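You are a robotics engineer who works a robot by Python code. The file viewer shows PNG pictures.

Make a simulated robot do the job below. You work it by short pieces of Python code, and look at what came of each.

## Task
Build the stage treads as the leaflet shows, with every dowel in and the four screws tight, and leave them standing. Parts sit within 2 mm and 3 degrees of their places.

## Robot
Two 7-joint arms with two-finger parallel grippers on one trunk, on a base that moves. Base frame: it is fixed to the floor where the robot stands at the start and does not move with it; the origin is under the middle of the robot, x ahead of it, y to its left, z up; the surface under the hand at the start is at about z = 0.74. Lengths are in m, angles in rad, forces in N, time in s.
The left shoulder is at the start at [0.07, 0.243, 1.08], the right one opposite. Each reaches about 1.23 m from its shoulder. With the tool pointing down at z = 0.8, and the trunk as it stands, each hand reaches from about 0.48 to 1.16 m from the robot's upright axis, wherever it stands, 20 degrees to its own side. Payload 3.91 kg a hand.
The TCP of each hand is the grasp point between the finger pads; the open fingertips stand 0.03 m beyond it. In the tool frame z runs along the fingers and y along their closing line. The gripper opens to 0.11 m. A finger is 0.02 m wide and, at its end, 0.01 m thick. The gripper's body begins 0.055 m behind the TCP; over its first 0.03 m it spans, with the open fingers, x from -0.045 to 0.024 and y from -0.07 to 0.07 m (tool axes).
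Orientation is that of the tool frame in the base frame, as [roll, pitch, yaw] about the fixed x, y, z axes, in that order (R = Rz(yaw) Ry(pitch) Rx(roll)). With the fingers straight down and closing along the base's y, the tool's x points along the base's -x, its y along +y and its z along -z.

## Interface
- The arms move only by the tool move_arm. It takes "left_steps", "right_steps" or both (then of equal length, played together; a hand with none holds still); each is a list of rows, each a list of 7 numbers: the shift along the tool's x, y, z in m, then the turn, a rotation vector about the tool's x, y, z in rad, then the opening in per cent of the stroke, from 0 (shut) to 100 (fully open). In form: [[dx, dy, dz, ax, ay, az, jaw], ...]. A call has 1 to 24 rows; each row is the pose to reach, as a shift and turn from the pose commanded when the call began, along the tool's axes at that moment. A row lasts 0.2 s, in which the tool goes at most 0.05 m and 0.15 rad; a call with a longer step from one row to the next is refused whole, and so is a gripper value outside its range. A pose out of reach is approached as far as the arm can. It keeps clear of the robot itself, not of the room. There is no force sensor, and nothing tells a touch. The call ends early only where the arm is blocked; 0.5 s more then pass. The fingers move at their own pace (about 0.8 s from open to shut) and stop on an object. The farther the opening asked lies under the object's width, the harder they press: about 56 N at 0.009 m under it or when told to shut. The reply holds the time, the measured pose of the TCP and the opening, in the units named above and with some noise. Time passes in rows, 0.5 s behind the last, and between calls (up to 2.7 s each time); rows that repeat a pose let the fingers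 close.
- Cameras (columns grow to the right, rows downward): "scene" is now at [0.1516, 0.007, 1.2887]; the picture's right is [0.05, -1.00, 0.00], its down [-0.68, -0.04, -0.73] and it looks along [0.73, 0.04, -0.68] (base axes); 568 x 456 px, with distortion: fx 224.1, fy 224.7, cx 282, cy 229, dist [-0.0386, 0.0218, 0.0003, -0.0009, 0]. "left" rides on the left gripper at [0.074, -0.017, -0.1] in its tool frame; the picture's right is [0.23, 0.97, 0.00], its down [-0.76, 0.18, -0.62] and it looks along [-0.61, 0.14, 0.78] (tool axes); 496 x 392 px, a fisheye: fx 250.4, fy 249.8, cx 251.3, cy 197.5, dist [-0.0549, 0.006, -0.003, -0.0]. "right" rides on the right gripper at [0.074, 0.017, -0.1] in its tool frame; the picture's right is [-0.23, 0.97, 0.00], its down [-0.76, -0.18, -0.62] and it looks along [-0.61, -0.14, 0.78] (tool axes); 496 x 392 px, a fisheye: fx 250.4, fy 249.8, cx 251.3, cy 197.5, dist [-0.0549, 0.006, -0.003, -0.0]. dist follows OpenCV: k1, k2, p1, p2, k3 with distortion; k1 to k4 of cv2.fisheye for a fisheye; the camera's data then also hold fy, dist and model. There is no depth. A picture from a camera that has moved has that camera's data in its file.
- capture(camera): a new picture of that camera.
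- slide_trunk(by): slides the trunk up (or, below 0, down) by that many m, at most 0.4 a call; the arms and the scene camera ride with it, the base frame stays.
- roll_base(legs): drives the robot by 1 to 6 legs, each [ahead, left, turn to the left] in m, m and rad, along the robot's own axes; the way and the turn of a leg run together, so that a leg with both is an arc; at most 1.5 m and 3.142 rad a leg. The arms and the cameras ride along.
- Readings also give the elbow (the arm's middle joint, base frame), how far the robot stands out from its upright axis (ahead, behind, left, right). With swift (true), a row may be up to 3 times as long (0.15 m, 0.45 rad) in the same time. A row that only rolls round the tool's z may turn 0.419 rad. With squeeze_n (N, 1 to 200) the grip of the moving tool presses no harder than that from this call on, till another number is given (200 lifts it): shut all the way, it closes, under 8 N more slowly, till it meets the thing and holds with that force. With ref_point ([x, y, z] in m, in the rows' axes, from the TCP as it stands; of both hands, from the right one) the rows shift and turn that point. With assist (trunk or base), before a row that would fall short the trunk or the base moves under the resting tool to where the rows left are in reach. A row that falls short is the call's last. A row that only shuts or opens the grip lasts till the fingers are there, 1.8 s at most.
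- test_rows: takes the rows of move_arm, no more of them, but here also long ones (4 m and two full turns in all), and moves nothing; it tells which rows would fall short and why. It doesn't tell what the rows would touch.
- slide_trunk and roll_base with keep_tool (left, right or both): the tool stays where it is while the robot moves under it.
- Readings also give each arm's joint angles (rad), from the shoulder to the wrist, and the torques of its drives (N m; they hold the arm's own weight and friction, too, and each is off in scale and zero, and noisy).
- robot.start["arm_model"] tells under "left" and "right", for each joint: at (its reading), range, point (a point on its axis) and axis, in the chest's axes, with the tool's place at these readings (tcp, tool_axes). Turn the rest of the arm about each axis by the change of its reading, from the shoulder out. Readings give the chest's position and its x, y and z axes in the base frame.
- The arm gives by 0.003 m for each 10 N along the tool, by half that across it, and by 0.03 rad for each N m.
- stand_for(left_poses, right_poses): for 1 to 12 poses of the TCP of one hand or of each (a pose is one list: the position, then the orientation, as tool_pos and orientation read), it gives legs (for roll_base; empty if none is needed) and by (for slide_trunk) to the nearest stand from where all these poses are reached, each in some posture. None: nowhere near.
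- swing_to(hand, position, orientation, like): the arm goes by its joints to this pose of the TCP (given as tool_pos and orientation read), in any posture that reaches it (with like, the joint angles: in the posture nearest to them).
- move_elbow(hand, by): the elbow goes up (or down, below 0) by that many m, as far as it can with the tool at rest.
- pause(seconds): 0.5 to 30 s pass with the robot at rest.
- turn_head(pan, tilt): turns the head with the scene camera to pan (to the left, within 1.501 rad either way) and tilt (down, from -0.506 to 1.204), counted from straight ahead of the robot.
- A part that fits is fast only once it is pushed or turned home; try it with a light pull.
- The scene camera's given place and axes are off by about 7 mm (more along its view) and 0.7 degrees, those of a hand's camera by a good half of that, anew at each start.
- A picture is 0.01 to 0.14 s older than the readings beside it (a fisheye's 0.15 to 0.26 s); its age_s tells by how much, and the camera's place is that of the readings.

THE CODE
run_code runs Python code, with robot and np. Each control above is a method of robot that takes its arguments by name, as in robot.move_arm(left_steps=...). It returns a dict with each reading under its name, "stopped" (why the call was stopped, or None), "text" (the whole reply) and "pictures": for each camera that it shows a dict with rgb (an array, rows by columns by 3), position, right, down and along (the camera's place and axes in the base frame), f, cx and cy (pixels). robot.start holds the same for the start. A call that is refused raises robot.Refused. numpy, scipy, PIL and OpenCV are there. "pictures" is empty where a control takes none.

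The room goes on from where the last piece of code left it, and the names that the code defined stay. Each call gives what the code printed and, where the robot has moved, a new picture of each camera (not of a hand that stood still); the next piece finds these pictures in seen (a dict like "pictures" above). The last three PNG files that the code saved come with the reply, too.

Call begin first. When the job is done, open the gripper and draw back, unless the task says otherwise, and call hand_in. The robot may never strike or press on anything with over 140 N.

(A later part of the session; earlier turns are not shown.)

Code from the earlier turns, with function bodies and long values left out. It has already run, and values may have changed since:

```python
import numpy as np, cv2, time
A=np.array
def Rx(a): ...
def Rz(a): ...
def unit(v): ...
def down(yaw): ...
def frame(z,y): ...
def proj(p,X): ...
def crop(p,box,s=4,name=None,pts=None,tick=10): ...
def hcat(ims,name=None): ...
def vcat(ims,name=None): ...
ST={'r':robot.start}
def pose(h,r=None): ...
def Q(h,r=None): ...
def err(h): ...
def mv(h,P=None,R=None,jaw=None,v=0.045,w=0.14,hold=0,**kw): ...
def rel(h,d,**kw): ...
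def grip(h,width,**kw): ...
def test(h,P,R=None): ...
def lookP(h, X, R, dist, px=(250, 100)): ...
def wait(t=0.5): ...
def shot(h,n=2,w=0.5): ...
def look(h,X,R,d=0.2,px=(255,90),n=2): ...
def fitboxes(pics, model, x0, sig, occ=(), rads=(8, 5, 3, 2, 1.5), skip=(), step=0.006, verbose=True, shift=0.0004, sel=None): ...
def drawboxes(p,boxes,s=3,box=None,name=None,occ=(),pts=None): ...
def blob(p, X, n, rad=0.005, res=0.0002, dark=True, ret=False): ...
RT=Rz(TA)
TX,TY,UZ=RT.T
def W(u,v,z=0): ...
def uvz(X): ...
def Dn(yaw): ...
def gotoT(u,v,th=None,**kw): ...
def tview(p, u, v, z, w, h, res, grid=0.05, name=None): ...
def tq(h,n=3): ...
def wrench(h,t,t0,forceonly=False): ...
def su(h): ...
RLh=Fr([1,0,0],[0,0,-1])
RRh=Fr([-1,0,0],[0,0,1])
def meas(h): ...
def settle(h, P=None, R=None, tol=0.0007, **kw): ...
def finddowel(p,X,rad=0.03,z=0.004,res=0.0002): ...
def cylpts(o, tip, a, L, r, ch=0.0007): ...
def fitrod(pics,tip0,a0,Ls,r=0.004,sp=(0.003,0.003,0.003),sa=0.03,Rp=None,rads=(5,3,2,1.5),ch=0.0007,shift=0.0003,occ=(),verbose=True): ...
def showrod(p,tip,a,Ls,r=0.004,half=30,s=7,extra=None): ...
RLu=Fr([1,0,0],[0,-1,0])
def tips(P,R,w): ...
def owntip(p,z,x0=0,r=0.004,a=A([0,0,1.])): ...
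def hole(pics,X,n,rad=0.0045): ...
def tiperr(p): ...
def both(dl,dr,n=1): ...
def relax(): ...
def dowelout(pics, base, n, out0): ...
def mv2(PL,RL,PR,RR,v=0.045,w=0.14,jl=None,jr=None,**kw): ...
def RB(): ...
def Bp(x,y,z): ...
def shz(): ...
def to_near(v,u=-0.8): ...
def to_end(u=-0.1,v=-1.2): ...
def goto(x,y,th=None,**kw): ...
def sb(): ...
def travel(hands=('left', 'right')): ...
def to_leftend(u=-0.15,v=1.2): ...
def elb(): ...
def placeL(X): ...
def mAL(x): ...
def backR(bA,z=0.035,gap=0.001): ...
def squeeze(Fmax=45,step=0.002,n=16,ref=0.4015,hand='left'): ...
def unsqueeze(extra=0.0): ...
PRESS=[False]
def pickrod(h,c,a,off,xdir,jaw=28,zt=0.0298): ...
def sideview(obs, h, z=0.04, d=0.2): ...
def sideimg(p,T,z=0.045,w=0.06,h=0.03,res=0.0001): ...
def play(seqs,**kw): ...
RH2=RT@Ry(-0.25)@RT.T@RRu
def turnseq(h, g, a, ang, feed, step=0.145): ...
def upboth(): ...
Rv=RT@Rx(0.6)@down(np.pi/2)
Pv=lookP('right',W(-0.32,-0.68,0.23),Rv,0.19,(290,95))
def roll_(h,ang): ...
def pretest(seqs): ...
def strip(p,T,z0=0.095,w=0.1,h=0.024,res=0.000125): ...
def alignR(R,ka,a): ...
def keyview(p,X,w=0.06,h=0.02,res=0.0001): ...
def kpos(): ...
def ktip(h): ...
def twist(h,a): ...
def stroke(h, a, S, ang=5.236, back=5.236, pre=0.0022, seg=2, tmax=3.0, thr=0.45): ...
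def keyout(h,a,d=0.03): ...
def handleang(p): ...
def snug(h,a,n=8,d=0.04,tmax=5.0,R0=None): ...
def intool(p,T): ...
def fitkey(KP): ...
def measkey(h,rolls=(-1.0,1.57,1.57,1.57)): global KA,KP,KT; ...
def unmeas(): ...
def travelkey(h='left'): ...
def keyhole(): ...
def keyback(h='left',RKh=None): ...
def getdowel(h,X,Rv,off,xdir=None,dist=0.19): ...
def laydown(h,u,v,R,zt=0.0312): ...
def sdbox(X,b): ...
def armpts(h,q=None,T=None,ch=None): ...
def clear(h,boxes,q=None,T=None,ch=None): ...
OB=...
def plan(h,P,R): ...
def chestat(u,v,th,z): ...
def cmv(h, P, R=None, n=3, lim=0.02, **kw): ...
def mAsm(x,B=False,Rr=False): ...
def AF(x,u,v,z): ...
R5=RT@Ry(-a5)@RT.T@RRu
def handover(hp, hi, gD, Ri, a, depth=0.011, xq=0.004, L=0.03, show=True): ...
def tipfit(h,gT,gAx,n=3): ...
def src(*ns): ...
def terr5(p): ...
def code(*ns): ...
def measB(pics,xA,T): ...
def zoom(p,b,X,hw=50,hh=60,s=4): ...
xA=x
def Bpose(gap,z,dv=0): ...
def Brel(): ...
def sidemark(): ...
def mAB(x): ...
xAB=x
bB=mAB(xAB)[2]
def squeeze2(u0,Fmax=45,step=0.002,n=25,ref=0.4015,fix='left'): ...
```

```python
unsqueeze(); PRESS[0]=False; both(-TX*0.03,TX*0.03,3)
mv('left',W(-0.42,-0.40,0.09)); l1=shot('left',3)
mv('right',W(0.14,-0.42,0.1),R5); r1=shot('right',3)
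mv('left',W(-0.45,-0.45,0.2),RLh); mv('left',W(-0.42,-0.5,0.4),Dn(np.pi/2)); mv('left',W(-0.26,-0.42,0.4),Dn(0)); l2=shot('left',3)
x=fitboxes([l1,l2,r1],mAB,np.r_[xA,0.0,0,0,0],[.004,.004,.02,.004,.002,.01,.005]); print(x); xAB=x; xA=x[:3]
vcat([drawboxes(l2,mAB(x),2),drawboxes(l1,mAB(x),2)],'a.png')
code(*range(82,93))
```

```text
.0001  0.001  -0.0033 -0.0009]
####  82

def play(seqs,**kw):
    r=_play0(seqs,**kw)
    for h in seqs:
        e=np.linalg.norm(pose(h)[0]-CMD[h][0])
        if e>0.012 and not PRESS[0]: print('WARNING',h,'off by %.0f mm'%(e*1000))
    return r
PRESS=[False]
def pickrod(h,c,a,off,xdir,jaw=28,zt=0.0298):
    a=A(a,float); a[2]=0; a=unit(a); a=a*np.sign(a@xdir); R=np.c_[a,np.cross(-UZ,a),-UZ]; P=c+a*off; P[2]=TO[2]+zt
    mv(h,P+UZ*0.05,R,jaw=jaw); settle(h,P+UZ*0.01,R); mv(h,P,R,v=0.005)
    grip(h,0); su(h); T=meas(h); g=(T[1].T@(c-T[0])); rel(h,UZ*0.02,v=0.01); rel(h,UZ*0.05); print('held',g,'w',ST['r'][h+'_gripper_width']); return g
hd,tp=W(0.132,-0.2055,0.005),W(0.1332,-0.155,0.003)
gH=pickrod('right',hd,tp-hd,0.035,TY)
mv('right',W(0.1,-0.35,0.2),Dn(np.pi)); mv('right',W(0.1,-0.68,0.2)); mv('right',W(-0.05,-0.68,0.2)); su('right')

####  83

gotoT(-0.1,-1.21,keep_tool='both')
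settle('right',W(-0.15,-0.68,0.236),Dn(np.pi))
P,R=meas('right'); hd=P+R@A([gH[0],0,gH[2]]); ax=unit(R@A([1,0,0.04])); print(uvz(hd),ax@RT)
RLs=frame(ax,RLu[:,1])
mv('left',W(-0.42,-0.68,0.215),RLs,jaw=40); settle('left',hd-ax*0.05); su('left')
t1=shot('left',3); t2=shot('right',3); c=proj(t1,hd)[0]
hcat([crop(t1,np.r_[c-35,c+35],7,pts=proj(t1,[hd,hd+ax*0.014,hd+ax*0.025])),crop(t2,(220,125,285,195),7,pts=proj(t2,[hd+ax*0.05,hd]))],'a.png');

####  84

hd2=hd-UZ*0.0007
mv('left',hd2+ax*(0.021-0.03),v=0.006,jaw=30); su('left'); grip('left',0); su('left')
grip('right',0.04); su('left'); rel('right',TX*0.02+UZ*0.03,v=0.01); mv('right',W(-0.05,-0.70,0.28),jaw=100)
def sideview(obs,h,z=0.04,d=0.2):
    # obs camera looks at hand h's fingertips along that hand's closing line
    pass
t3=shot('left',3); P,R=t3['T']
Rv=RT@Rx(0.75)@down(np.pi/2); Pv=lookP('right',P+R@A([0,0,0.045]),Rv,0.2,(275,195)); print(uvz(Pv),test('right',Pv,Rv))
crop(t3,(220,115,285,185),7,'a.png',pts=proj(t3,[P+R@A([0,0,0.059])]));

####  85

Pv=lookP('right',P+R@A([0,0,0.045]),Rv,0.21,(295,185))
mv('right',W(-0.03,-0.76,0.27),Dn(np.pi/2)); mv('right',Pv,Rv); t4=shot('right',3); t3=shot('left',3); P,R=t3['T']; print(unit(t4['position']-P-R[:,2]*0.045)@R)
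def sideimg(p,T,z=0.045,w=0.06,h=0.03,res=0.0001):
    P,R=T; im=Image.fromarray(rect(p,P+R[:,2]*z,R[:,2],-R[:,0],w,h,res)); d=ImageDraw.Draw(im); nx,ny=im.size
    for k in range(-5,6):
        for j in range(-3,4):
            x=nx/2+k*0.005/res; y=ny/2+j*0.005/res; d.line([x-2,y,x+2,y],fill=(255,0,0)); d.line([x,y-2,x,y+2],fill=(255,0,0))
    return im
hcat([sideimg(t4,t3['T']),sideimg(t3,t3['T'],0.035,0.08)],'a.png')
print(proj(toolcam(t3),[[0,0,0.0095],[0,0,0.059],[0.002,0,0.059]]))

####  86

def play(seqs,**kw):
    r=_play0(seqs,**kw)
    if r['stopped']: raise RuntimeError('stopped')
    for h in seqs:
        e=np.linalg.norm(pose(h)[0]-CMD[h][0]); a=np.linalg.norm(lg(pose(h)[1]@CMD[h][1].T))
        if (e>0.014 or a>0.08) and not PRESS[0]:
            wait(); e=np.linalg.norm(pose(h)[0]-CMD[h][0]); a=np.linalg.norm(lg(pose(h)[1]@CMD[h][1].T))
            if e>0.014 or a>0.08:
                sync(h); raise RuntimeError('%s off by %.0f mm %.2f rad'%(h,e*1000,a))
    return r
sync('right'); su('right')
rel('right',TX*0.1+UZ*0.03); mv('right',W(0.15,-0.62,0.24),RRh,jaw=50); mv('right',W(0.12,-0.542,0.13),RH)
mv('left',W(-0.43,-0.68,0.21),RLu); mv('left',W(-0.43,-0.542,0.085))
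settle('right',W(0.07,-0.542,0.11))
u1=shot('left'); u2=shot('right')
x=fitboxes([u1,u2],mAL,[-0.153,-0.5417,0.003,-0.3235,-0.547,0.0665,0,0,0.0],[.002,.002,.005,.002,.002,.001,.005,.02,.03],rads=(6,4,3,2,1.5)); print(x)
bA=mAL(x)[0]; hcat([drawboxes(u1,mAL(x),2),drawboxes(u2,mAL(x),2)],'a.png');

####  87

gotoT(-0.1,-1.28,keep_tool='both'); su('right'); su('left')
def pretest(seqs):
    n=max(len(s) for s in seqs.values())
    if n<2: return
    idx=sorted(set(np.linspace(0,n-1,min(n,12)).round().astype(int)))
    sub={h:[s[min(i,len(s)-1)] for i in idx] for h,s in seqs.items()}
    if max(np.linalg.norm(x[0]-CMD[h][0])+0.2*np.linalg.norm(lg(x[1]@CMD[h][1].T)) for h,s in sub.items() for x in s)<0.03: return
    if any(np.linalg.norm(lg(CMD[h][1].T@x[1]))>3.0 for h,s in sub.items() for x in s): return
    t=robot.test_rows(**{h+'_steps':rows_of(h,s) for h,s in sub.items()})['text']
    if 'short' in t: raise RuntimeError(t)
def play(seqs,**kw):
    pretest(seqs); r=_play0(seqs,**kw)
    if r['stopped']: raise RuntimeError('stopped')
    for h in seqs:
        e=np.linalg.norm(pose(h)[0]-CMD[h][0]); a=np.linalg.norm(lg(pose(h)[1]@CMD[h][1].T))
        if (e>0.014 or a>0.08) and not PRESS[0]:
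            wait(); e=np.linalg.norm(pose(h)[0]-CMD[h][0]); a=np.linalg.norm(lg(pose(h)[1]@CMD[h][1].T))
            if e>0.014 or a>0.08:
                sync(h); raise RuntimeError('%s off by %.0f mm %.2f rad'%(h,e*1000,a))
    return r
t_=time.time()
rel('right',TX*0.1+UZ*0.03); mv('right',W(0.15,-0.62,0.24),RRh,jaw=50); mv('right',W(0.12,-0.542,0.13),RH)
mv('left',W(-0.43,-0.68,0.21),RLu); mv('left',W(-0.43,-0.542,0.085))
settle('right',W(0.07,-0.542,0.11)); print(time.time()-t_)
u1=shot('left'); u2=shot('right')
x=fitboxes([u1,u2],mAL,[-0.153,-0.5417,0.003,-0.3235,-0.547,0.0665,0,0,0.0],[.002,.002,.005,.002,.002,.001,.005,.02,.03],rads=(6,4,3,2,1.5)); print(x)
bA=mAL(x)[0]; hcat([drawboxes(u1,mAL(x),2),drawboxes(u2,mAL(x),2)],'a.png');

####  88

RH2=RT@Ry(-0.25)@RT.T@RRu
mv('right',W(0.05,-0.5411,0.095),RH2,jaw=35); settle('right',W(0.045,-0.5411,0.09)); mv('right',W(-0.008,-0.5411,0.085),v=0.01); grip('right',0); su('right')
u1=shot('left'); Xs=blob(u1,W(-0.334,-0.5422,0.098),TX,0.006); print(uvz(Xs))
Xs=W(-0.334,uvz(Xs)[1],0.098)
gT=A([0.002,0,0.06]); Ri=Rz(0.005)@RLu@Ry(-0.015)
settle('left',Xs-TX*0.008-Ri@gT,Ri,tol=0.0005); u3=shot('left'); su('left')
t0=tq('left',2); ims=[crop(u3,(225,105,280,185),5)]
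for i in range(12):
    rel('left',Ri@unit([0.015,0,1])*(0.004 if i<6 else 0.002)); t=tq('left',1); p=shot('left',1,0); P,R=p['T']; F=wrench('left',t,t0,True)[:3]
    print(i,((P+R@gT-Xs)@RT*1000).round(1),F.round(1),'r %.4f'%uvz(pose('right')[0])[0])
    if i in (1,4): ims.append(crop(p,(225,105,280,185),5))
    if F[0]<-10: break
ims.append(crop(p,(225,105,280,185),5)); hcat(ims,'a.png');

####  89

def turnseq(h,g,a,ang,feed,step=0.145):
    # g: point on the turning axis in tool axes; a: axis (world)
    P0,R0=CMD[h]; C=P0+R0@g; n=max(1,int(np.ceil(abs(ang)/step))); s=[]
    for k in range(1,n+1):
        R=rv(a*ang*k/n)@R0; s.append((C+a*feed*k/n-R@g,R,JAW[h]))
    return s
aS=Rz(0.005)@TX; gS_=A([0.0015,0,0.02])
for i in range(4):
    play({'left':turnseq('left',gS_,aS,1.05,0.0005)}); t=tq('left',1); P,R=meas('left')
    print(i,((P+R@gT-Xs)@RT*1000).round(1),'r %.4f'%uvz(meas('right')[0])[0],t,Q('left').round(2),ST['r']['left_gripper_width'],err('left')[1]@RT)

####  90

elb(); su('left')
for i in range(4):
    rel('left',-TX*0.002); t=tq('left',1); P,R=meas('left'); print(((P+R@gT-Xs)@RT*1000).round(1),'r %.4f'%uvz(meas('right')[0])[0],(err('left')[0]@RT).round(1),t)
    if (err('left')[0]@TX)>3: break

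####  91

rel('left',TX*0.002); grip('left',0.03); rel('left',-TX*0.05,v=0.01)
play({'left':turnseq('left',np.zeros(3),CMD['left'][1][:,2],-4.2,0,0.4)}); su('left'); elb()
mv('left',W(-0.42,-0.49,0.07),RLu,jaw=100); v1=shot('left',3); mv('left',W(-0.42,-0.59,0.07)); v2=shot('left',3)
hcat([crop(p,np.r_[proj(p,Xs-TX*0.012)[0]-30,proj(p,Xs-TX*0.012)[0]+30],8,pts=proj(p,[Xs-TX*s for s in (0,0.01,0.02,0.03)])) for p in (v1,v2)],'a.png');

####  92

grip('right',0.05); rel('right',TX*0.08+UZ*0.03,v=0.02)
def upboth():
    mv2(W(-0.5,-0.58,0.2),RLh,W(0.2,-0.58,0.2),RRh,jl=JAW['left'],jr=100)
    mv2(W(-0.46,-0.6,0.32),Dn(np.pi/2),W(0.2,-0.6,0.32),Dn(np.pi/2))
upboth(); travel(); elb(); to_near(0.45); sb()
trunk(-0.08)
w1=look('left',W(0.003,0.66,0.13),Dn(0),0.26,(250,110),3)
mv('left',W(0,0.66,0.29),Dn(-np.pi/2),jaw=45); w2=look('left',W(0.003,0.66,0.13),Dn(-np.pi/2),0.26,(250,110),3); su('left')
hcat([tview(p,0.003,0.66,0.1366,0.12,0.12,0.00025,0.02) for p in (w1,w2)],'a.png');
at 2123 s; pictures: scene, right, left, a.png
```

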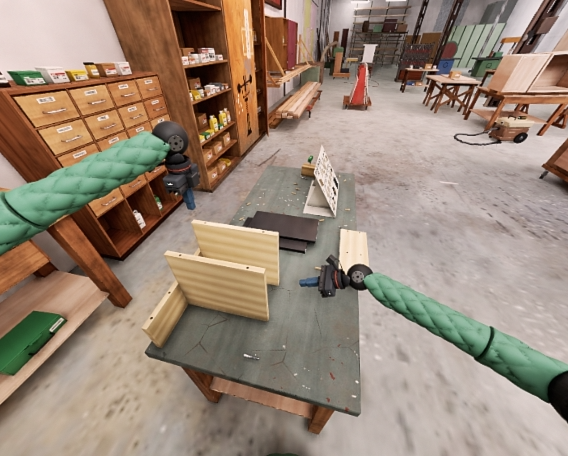

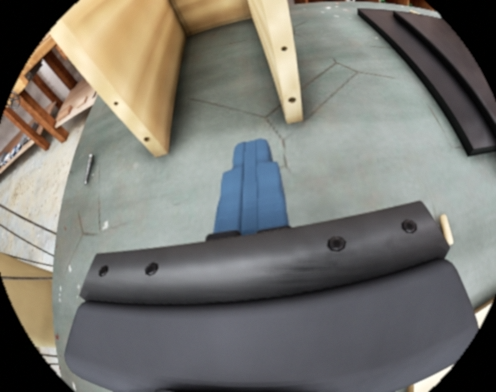

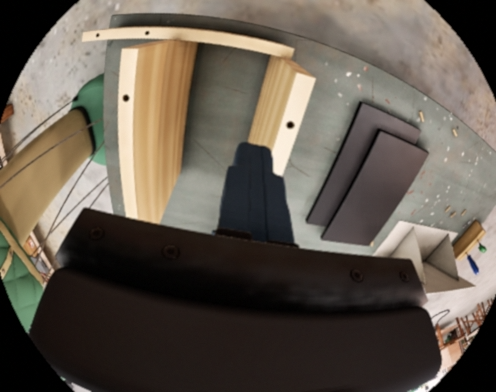

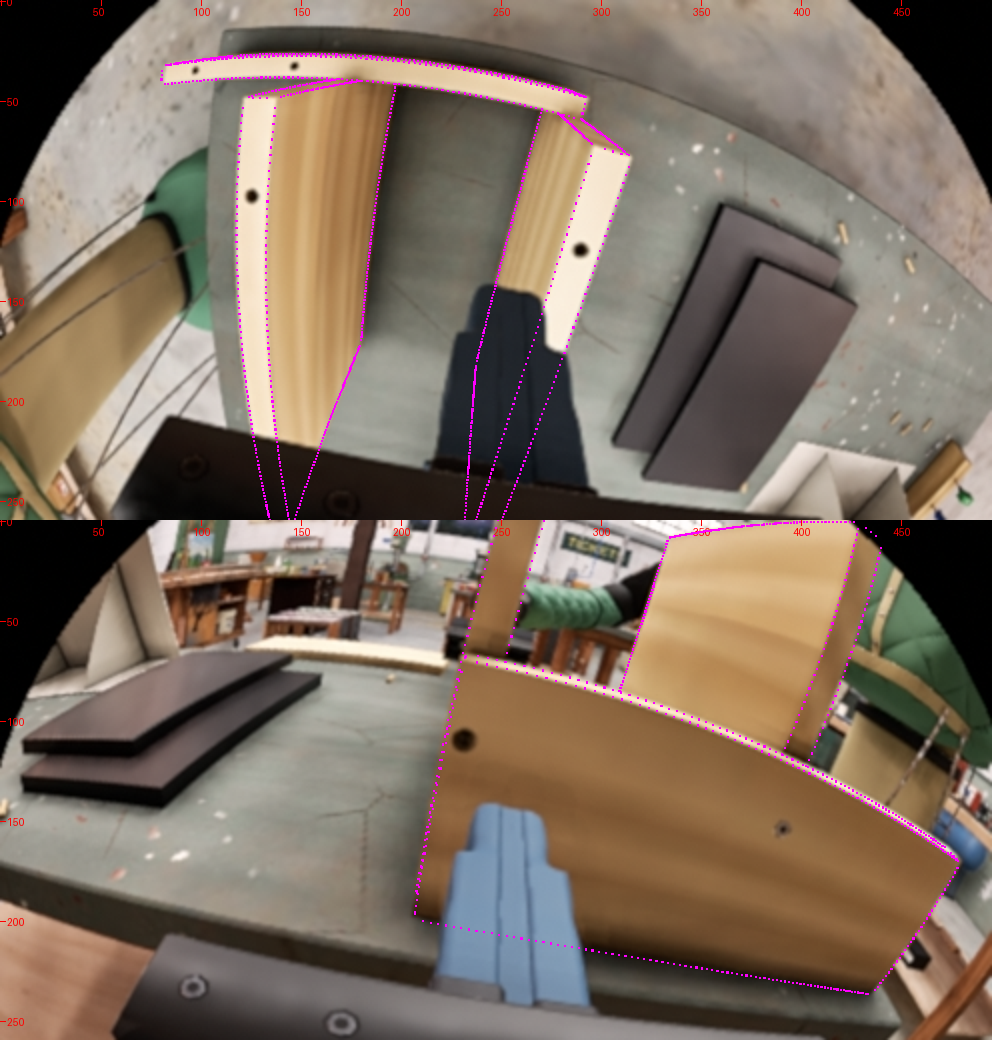

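```python
OB['A'],OB['L'],OB['B']=mAsm(xA,B=True)
mv('left',W(-0.42,-0.52,0.4),Dn(np.pi/2)); mv('right',W(0.22,-0.5,0.2),RRh); mv('right',W(0.2,-0.58,0.33),Dn(np.pi/2),jaw=100)
gotoT(-0.1,-1.22,np.pi/2,keep_tool='both'); sb(); su('left'); su('right')
mv('right',W(0.12,-0.68,0.25),Dn(np.pi))
s1=look('right',W(0.0,-0.68,0.004),Dn(np.pi),0.17,(250,100),3); su('right'); print(clear('right',OB))
tview(s1,0.0,-0.68,0.004,0.09,0.05,0.0001,0.01,'a.png');
```

```text
base uv [-0.102 -1.221] th 1.558 shz 1.313
left uvz [-0.4173 -0.5188  0.401 ] err mm [0. 0. 0.] deg [0. 0. 0.] w 0.0000 q [ 1.17  1.01 -1.03  2.01  1.45 -1.83  0.93]
right uvz [ 0.1997 -0.5815  0.3301] err mm [0. 0. 0.] deg [0. 0. 0.] w 0.1098 q [ 1.    1.02 -0.98  2.13  1.36 -1.79  1.  ]
right uvz [-0.0273 -0.6755  0.0676] err mm [ 0.7 -0.3  0.5] deg [-0.09 -0.17  0.14] w 0.1098 q [ 0.81  0.67 -1.37  2.09  0.91 -1.59 -0.24]
{'upper': ('table', 0.229), 'fore': ('A', 0.082), 'wrist': ('A', 0.074), 'body': ('A', 0.05), 'cam': ('A', 0.118)}
at 2146 s; pictures: scene, right, left, a.png
```

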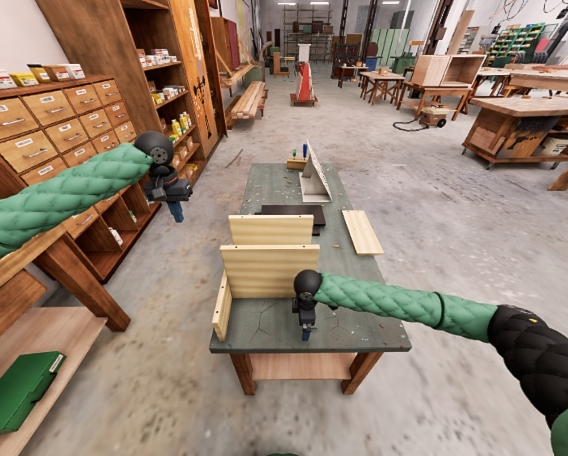

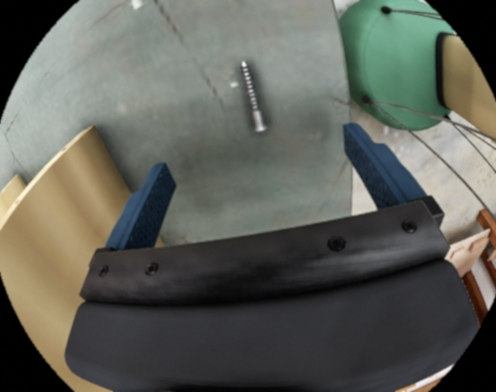

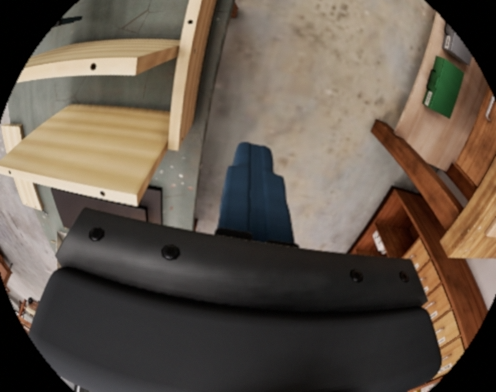

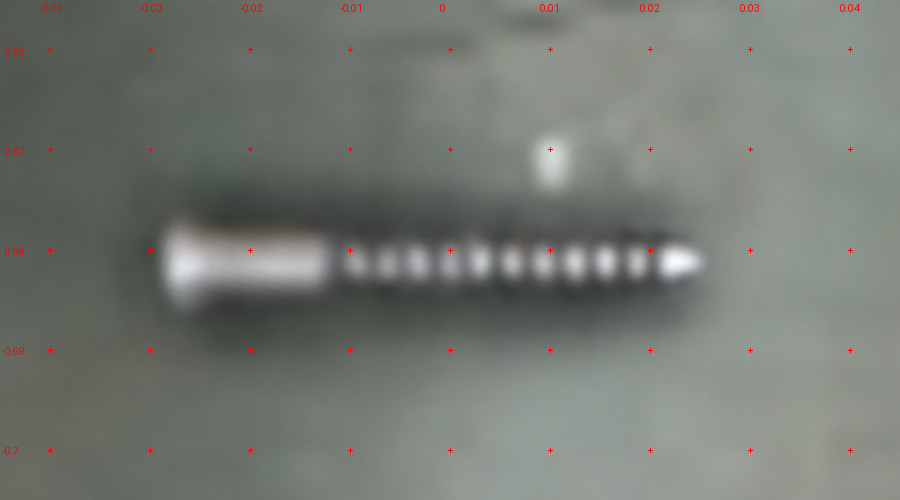

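```python
hd,tp=W(-0.0262,-0.6815,0.005),W(0.0245,-0.681,0.003)
gH=pickrod('right',hd,tp-hd,0.035,TX)
mv('left',W(-0.47,-0.66,0.3),RLh,jaw=40); mv('left',W(-0.42,-0.68,0.215),RLu)
mv('right',W(0.0,-0.69,0.236)); settle('right',W(-0.15,-0.69,0.236),Dn(np.pi)); print(clear('right',OB))
P,R=meas('right'); hd=P+R@A([gH[0],0,gH[2]]); ax=unit(R@A([1,0,0.04])); print(uvz(hd),ax@RT)
RLs=frame(ax,RLu[:,1])
mv('left',W(-0.42,-0.69,0.215),RLs); settle('left',hd-ax*0.05); su('left'); print(clear('left',OB))
t1=shot('left',3); t2=shot('right',3); c=proj(t1,hd)[0]
hcat([crop(t1,np.r_[c-35,c+35],7,pts=proj(t1,[hd,hd+ax*0.014,hd+ax*0.025])),crop(t2,(220,125,285,195),7,pts=proj(t2,[hd+ax*0.05,hd]))],'a.png');
```

```text
right uvz [ 0.0081 -0.6803  0.0295] err mm [-0.7  0.8 -0.3] deg [-0.03 -0.   -0.08] w 0.0050 q [ 0.77  0.73 -1.38  2.07  0.87 -1.52 -0.3 ]
held [-0.0344  0.0001  0.0242] w 0.005
{'upper': ('table', 0.276), 'fore': ('A', 0.134), 'wrist': ('A', 0.11), 'body': ('A', 0.061), 'cam': ('A', 0.139)}
[-0.1843 -0.6882  0.2124] [ 0.9992 -0.0024 -0.0398]
left uvz [-0.2337 -0.6873  0.2143] err mm [ 0.5  0.8 -0. ] deg [ 0.22  0.1  -0.04] w 0.0439 q [ 0.11  0.88 -0.55  2.11  2.24 -0.82  1.7 ]
{'upper': ('L', 0.443), 'fore': ('L', 0.095), 'wrist': ('L', 0.049), 'body': ('L', 0.04), 'cam': ('A', 0.095)}
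at 2170 s; pictures: scene, right, left, a.png
```

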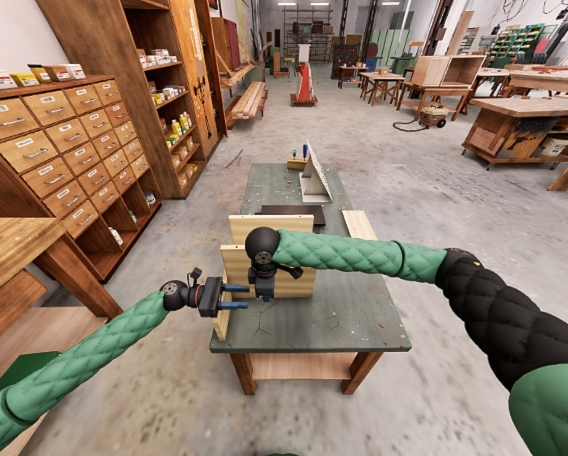

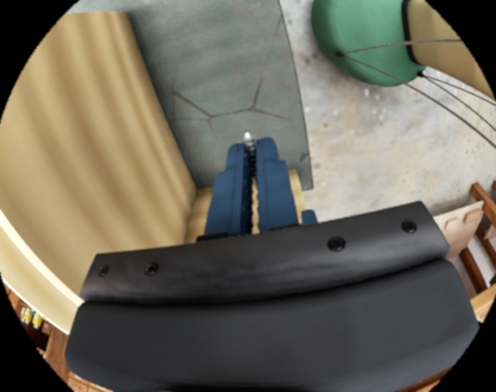

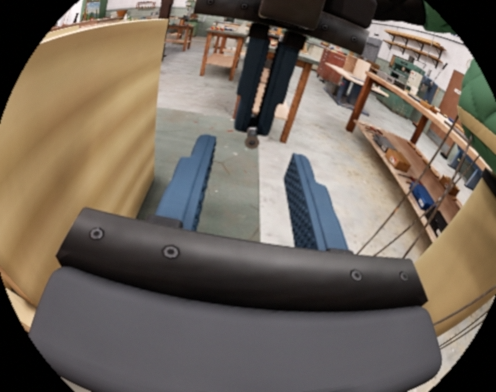

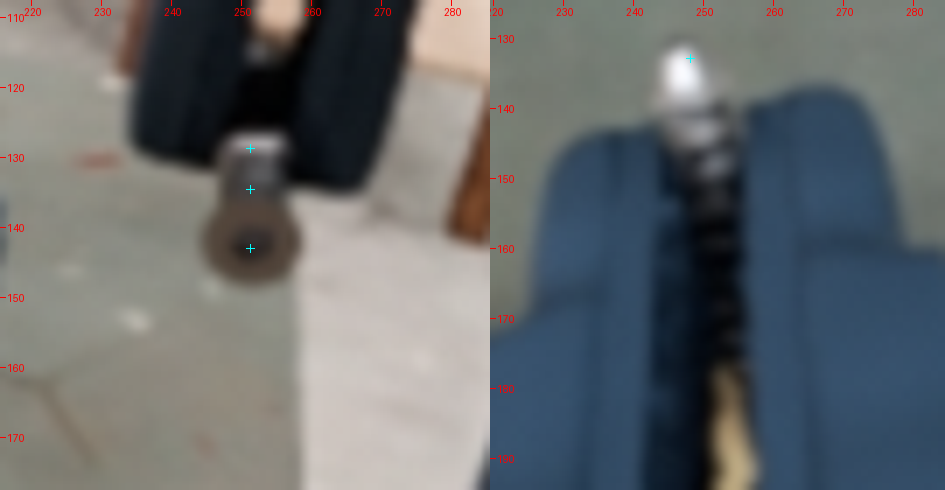

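```python
mv('left',hd+ax*(0.021-0.03),v=0.006,jaw=30); su('left'); grip('left',0); su('left')
grip('right',0.04); rel('right',TX*0.02+UZ*0.03,v=0.01); mv('right',W(-0.05,-0.70,0.30),jaw=100)
mv('left',W(-0.26,-0.68,0.22),RLu); mv('right',W(-0.03,-0.72,0.36),Dn(np.pi/2))
t3=shot('left',3); P,R=t3['T']
Rv2=RT@Rx(0.75)@down(np.pi/2); Pv2=lookP('right',P+R@A([0,0,0.045]),Rv2,0.21,(295,185)); print(uvz(Pv2),test('right',Pv2,Rv2)); plan('right',Pv2,Rv2)
```

```text
left uvz [-0.1947 -0.6876  0.2128] err mm [-1.4  0.6  0.1] deg [ 0.16  0.51 -0.09] w 0.0330 q [ 0.16  0.83 -0.62  2.12  2.15 -0.77  1.76]
left uvz [-0.1917 -0.6887  0.2131] err mm [ 1.5 -0.5  0.4] deg [ 0.02  0.57 -0.09] w 0.0088 q [ 0.16  0.83 -0.62  2.12  2.15 -0.77  1.76]
[-0.189  -0.7643  0.2349] every row is in reach
q [ 1.23  0.26 -1.82  2.36  0.43 -1.94  1.99] e 0.0000 {'upper': ('A', 0.207), 'fore': ('A', 0.173), 'wrist': ('L', 0.212), 'body': ('L', 0.161), 'cam': ('L', 0.208)}
at 2180 s; pictures: scene, right, left
```

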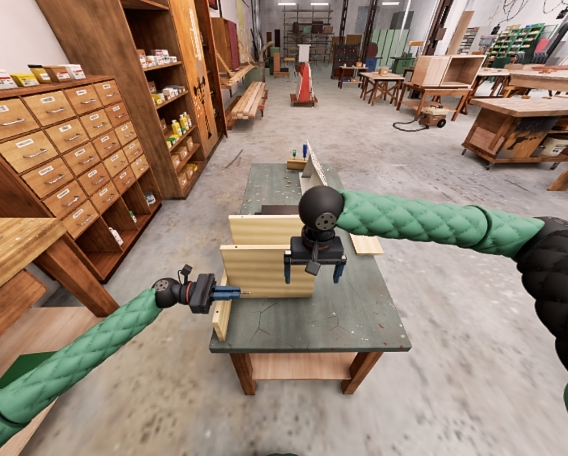

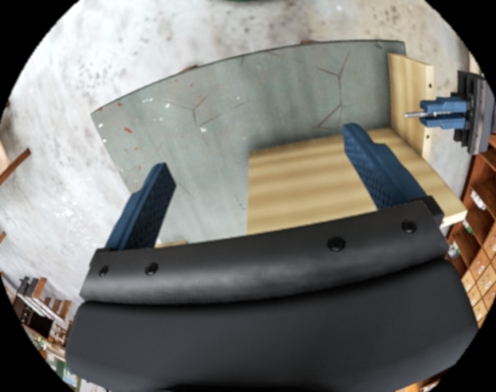

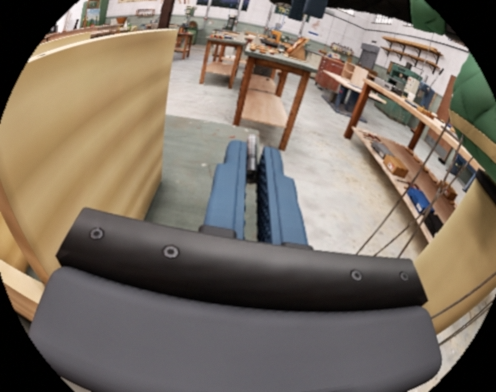

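```python
mv('left',W(-0.27,-0.68,0.23),RLu); mv('right',W(-0.05,-0.72,0.38),Rv); mv('right',Pv+0.075*TX,Rv); su('right')
SP=[]
for a in (-0.6,1.57,1.57):
    roll_('left',a); wait(); T=meas('left'); SP.append((T,shot('right',3,0)))
roll_('left',-2.54)
vcat([strip(p,T,z0=0.045,w=0.06,h=0.02,res=0.00008) for T,p in SP],'a.png');
```

```text
Traceback (most recent call last):
  File "code164", line 1, in <module>
    mv('left',W(-0.27,-0.68,0.23),RLu); mv('right',W(-0.05,-0.72,0.38),Rv); mv('right',Pv+0.075*TX,Rv); su('right')
                                        ~~^^^^^^^^^^^^^^^^^^^^^^^^^^^^^^^^
  File "code87", line 13, in play
    pretest(seqs); r=_play0(seqs,**kw)
    ~~~~~~~^^^^^^
  File "code96", line 14, in pretest
    if 'short' in t: raise RuntimeError(t)
                     ^^^^^^^^^^^^^^^^^^^^^
RuntimeError: right hand would fall short: row 5 (row 5: joint 4 at its end (1 is at the shoulder); short by 0.005 m and 0.122 rad; the last pose is in reach with the trunk moved by 0.1 m; with assist the robot looks for a place from which the rows are in reach)
at 2180 s; pictures: scene, left
```

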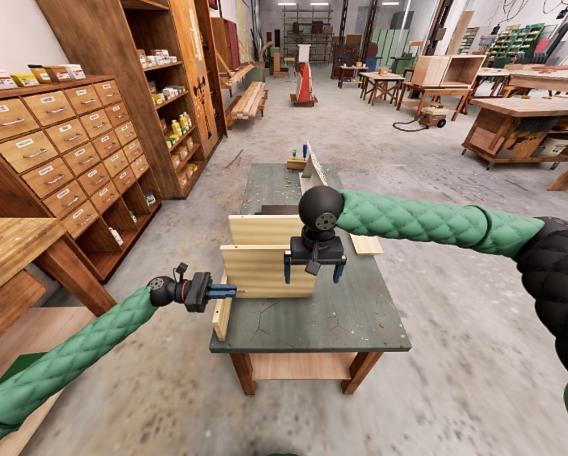

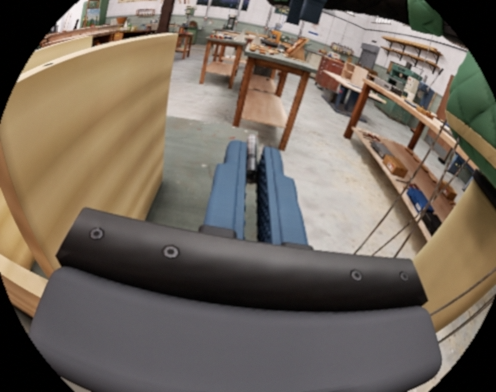

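```python
gotoT(-0.1,-1.28,keep_tool='both'); print(uvz(Pv+0.075*TX))
mv('right',W(-0.05,-0.72,0.38),Rv); mv('right',Pv+0.075*TX,Rv); su('right')
SP=[]
for a in (-0.6,1.57,1.57):
    roll_('left',a); wait(); T=meas('left'); SP.append((T,shot('right',3,0)))
roll_('left',-2.54)
vcat([strip(p,T,z0=0.045,w=0.06,h=0.02,res=0.00008) for T,p in SP],'a.png');
```

```text
[-0.2115 -0.709   0.3089]
right uvz [-0.2125 -0.7083  0.3098] err mm [-1.   0.6  0.9] deg [-0.06 -0.08  0.19] w 0.1100 q [ 1.3   0.31 -1.56  2.21  0.72 -1.83  1.77]
at 2192 s; pictures: scene, right, left, a.png
```

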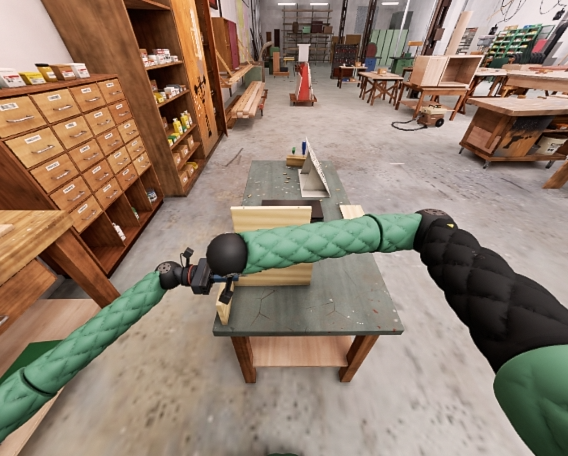

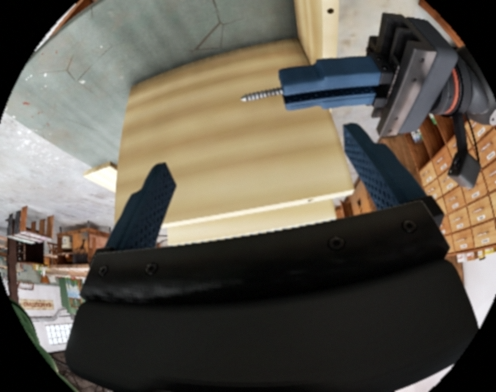

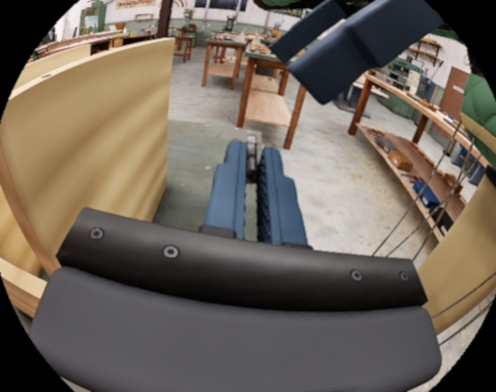

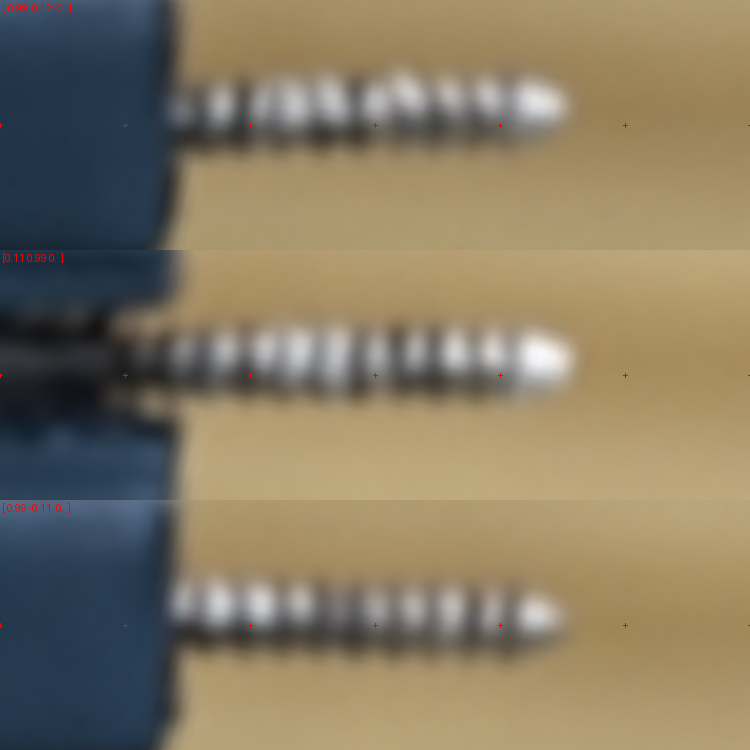

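```python
gT=A([0.0004,0,0.0603]); gAx=unit([0.018,0,1])
mv('right',W(-0.05,-0.72,0.38)); mv('right',W(0.15,-0.62,0.36),Dn(np.pi/2)); mv('right',W(0.2,-0.52,0.22),RRh,jaw=35)
mv('left',W(-0.45,-0.66,0.23)); mv('left',W(-0.46,-0.5,0.15))
gotoT(-0.1,-1.125,keep_tool='both'); sb()
Xs=AF(xA,-0.1795,0.162,0.098); Xr=AF(xA,0.1615,0.162,0.098)
cmv('right',Xr+TX*0.07+UZ*0.01,RH2); mv('left',Xs-TX*0.1-UZ*0.012,RLu)
u1=shot('left',3); u2=shot('right',3)
x=fitboxes([u1,u2],mAB,xAB,[.004,.004,.02,.001,.001,.005,.003]); print(x)
Xs=blob(u1,AF(x,-0.1795,0.162,0.098),TX,0.006); Xr=blob(u2,AF(x,0.1615,0.162,0.098),TX,0.0035); print(uvz(Xs),uvz(Xr))
hcat([drawboxes(u1,mAB(x),2,pts=Xs),drawboxes(u2,mAB(x),2,pts=Xr)],'a.png');
```

```text
base uv [-0.105 -1.125] th 1.554 shz 1.313
right clear {'body': ('table', 0.077)} q [ 0.71  0.84 -1.1   1.54  2.45 -0.92  1.46]
n 704 med|r| 0.24 inl 0.86 shifts mm [-0.5 -0.2 -0.3  0.5  0.2 -0.2]
[-0.1419 -0.5451  0.0097  0.0003  0.0006 -0.0042  0.0014]
[-0.323  -0.384   0.0976] [ 0.018  -0.3814  0.0967]
at 2214 s; pictures: scene, right, left, a.png
```

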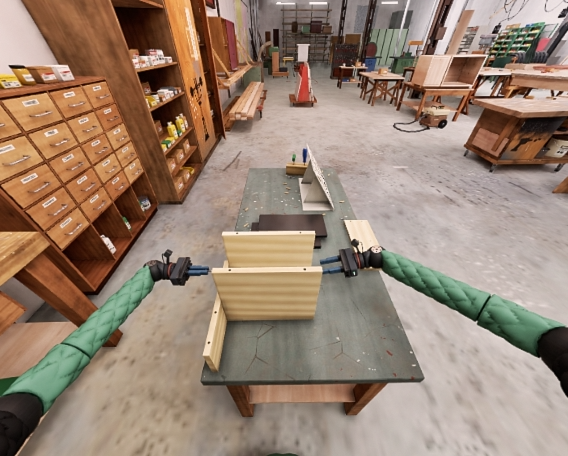

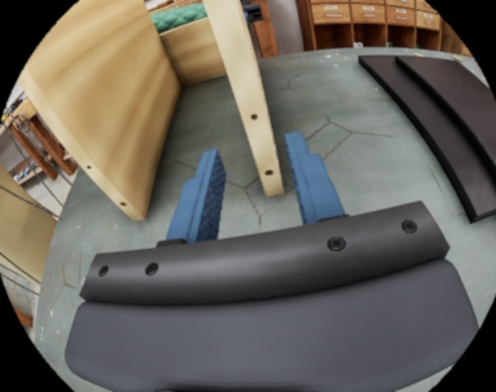

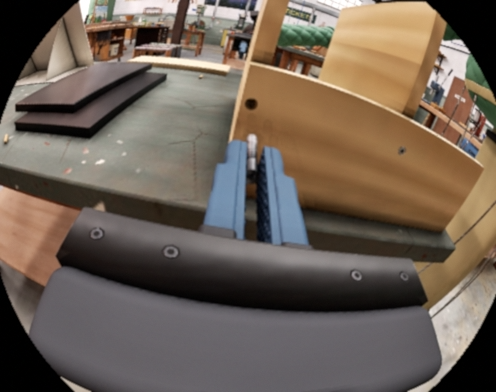

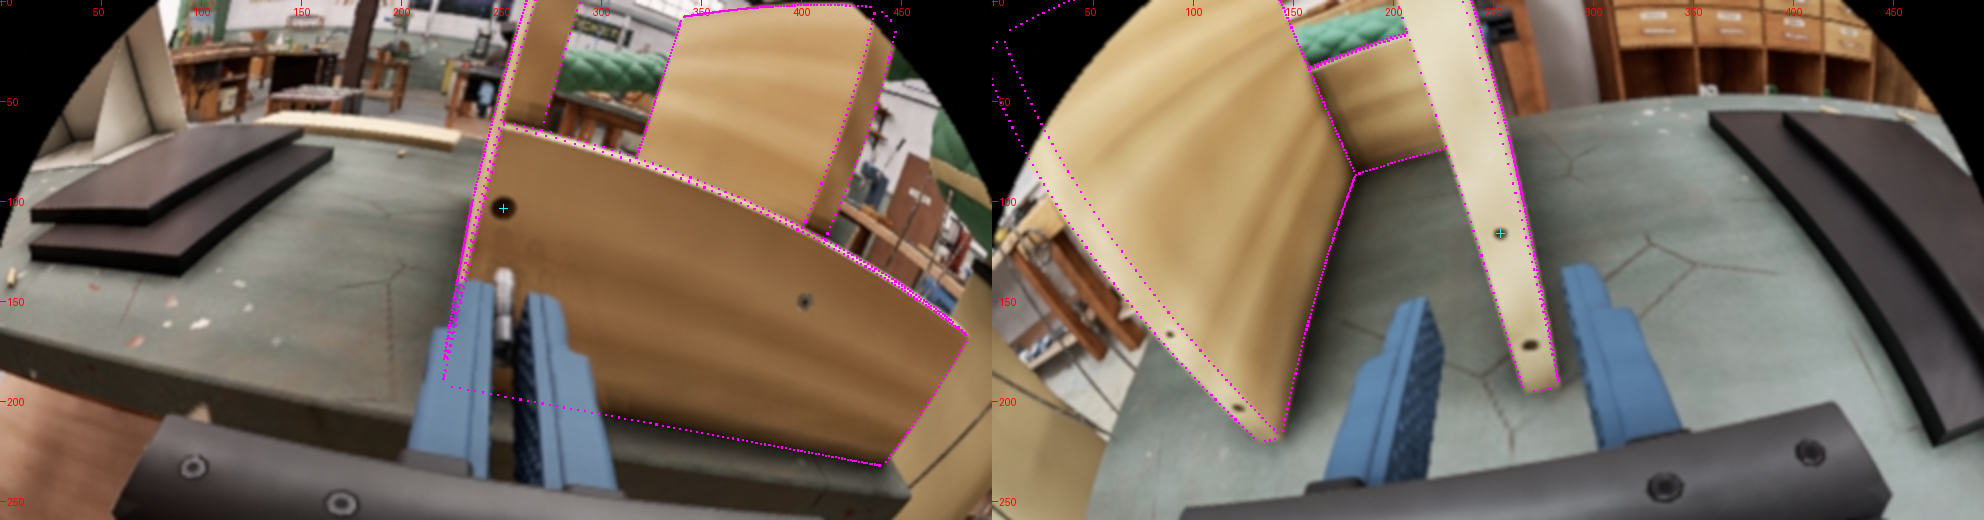

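```python
xAB=x; xA=x[:3]; aS=Rz(0.008)@TX
def holdR(Xr,yaw=0.008):
    vr=uvz(Xr); R=Rz(yaw)@RH2; settle('right',W(vr[0]+0.038,vr[1],0.09),R,jaw=35); mv('right',W(vr[0]-0.017,vr[1],0.085),v=0.01,hold=1)
    e=(meas('right')[0]-W(vr[0]-0.017,vr[1],0.085))@TY
    if abs(e)>0.0007: rel('right',-TY*e,hold=1)
    grip('right',0); su('right')
holdR(Xr)
u1=shot('left'); Xs=blob(u1,Xs,TX,0.006); print(uvz(Xs)); Xs=W(*uvz(Xs)[:2],0.0978)
Ri=alignR(Rz(0.008)@RLu,gAx,aS)
def feed(h,Xs,a,Ri,o):
    settle(h,Xs-a*0.008-Ri@gT,Ri,tol=0.0005); u3=shot(h); su(h); t0=tq(h,2); ims=[crop(u3,(225,105,280,185),5)]
    for i in range(13):
        rel(h,a*(0.004 if i<6 else 0.002)); t=tq(h,1); p=shot(h,1,0); P,R=p['T']; F=wrench(h,t,t0,True)[:3]
        print(i,((P+R@gT-Xs)@RT*1000).round(1),F.round(1),'o %.4f'%uvz(pose(o)[0])[0])
        if i in (1,4): ims.append(crop(p,(225,105,280,185),5))
        if (RT@F)@a<-10: break
    ims.append(crop(p,(225,105,280,185),5)); hcat(ims,'a.png')
feed('left',Xs,aS,Ri,'right')
```

```text
right uvz [ 0.0012 -0.3821  0.0829] err mm [ 0.2 -0.7 -2.1] deg [-0.06 -0.1  -0.26] w 0.0180 q [ 0.73  0.73 -1.16  1.53  2.4  -0.83  1.5 ]
[-0.323  -0.3841  0.0983]
left uvz [-0.391  -0.3839  0.0997] err mm [0.3 0.8 1.2] deg [-0.24 -0.16 -0.12] w 0.0088 q [ 0.34  0.71 -0.47  1.4   2.36 -1.31  1.46]
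0 [-4.   0.1  1.5] [-0.9 -0.3 -0.1] o 0.0012
1 [0.4 0.5 0.6] [ 0.1  0.3 -0.5] o 0.0012
2 [3.9 0.3 0.6] [-2.3  1.  -0.1] o 0.0012
3 [6.6 0.4 0.3] [ 0.1  0.7 -2.3] o 0.0012
4 [11.2  0.8  1.4] [-1.9 -0.7  1.2] o 0.0012
5 [15.6  2.1 -0.2] [-3.2 -0.2  1. ] o 0.0012
6 [17.1  0.3  0.8] [-2.1  0.8 -0.2] o 0.0012
7 [18.6  0.1  0.1] [-1.   0.3 -1.5] o 0.0013
8 [21.1  0.4  0.5] [-4.3 -1.6 -0. ] o 0.0013
9 [21.3  0.3  0.5] [-5.3 -3.3 -0.7] o 0.0013
10 [21.8  1.2  0.5] [-11.3  -2.    1.3] o 0.0015
at 2235 s; pictures: scene, right, left, a.png
```

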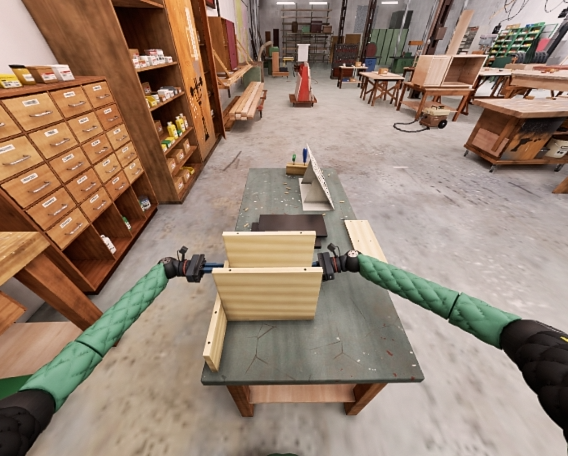

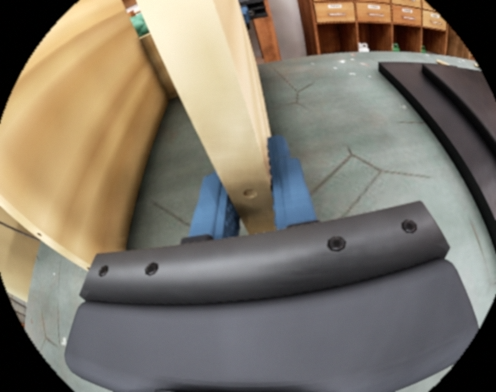

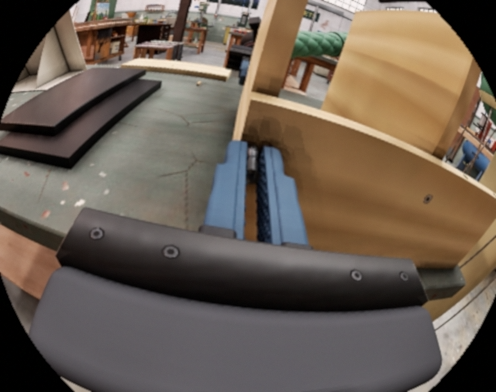

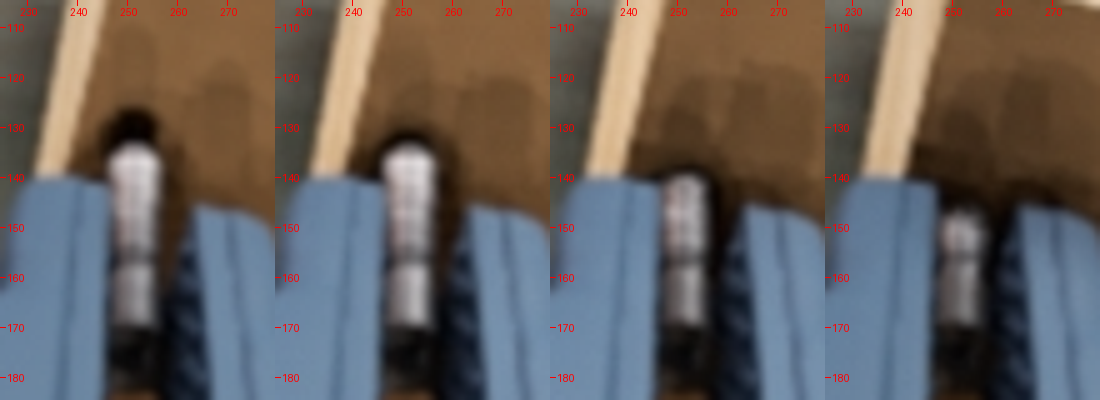

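```python
def startscrew(h,Xs,a,o):
    g=gT-gAx*0.04
    for i in range(4):
        play({h:turnseq(h,g,a,1.05,0.0005)}); t=tq(h,1); P,R=meas(h)
        print(i,((P+R@gT-Xs)@RT*1000).round(1),'o %.4f'%uvz(meas(o)[0])[0],'t7 %.2f'%t[6],Q(h).round(2),ST['r'][h+'_gripper_width'],(err(h)[1]@RT).round(1))
    for i in range(6):
        rel(h,-a*0.002); wait(); P,R=meas(h); print('pull',((P+R@gT-Xs)@RT*1000).round(1),(err(h)[0]@RT).round(1))
        if (err(h)[0]@a)>3: break
startscrew('left',Xs,aS,'right')
```

```text
0 [21.7  2.1  1.6] o 0.0019 t7 0.10 [ 0.28  0.57 -0.3   1.44  2.18 -1.36  0.52] 0.0083 [-0.5 -0.3 -0. ]
1 [23.8  2.7  1.2] o 0.0020 t7 0.29 [ 0.25  0.46 -0.15  1.43  2.06 -1.46 -0.48] 0.0084 [-0.3 -0.5 -0. ]
2 [25.6  1.7  2.1] o 0.0020 t7 0.27 [ 0.25  0.36 -0.04  1.41  1.96 -1.57 -1.5 ] 0.0084 [-0.3 -0.4 -0.1]
3 [25.5  0.6  2.7] o 0.0020 t7 0.19 [ 0.26  0.3   0.04  1.41  1.87 -1.66 -2.52] 0.0083 [-0.5 -0.1 -0.4]
pull [25.2  1.   3. ] [-1.1  1.6  1.9]
pull [25.1  1.   2.7] [0.8 1.6 1.6]
pull [25.4  1.   2.3] [3.5 1.7 1.1]
at 2248 s; pictures: scene, left
```

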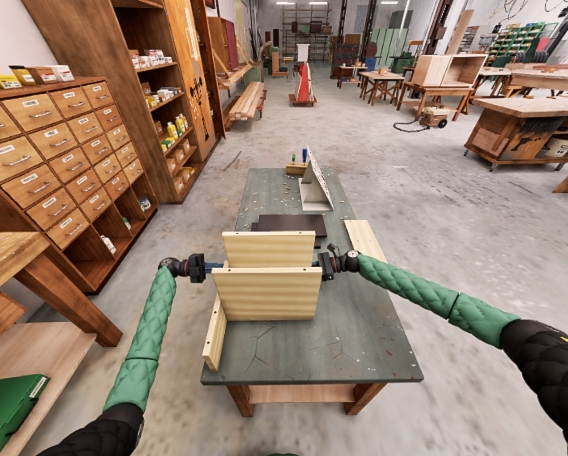

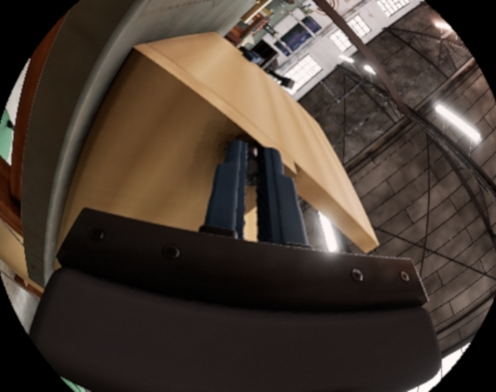

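```python
rel('left',aS*0.003); grip('left',0.03); rel('left',-aS*0.05,v=0.01)
roll_('left',-4.2); su('left'); elb()
mv('left',W(-0.42,-0.33,0.07),RLu,jaw=100); v1=shot('left',3); mv('left',W(-0.42,-0.43,0.07)); v2=shot('left',3)
hcat([crop(p,np.r_[proj(p,Xs-TX*0.012)[0]-30,proj(p,Xs-TX*0.012)[0]+30],8,pts=proj(p,[Xs-TX*s for s in (0,0.01,0.02,0.03)])) for p in (v1,v2)],'a.png')
grip('right',0.05); rel('right',TX*0.08+UZ*0.03,v=0.02)
mv2(W(-0.5,-0.48,0.2),RLh,W(0.2,-0.48,0.2),RRh,jl=100,jr=100)
mv2(W(-0.46,-0.5,0.40),Dn(np.pi/2),W(0.2,-0.5,0.40),Dn(np.pi/2)); elb()
```

```text
left uvz [-0.4101 -0.3817  0.0997] err mm [-1.8  2.5  2.2] deg [-0.23  0.06  0.03] w 0.0307 q [ 0.35  0.72 -0.49  1.37  2.41 -1.35  1.43]
elbows [-0.69 -0.87  0.2 ] [ 0.48 -0.77  0.26] [0.807, 0.27, 0.683, 0.676]
elbows [-0.81 -0.82  0.42] [ 0.59 -0.78  0.46] [0.693, 0.27, 0.81, 0.786]
at 2264 s; pictures: scene, right, left, a.png
```

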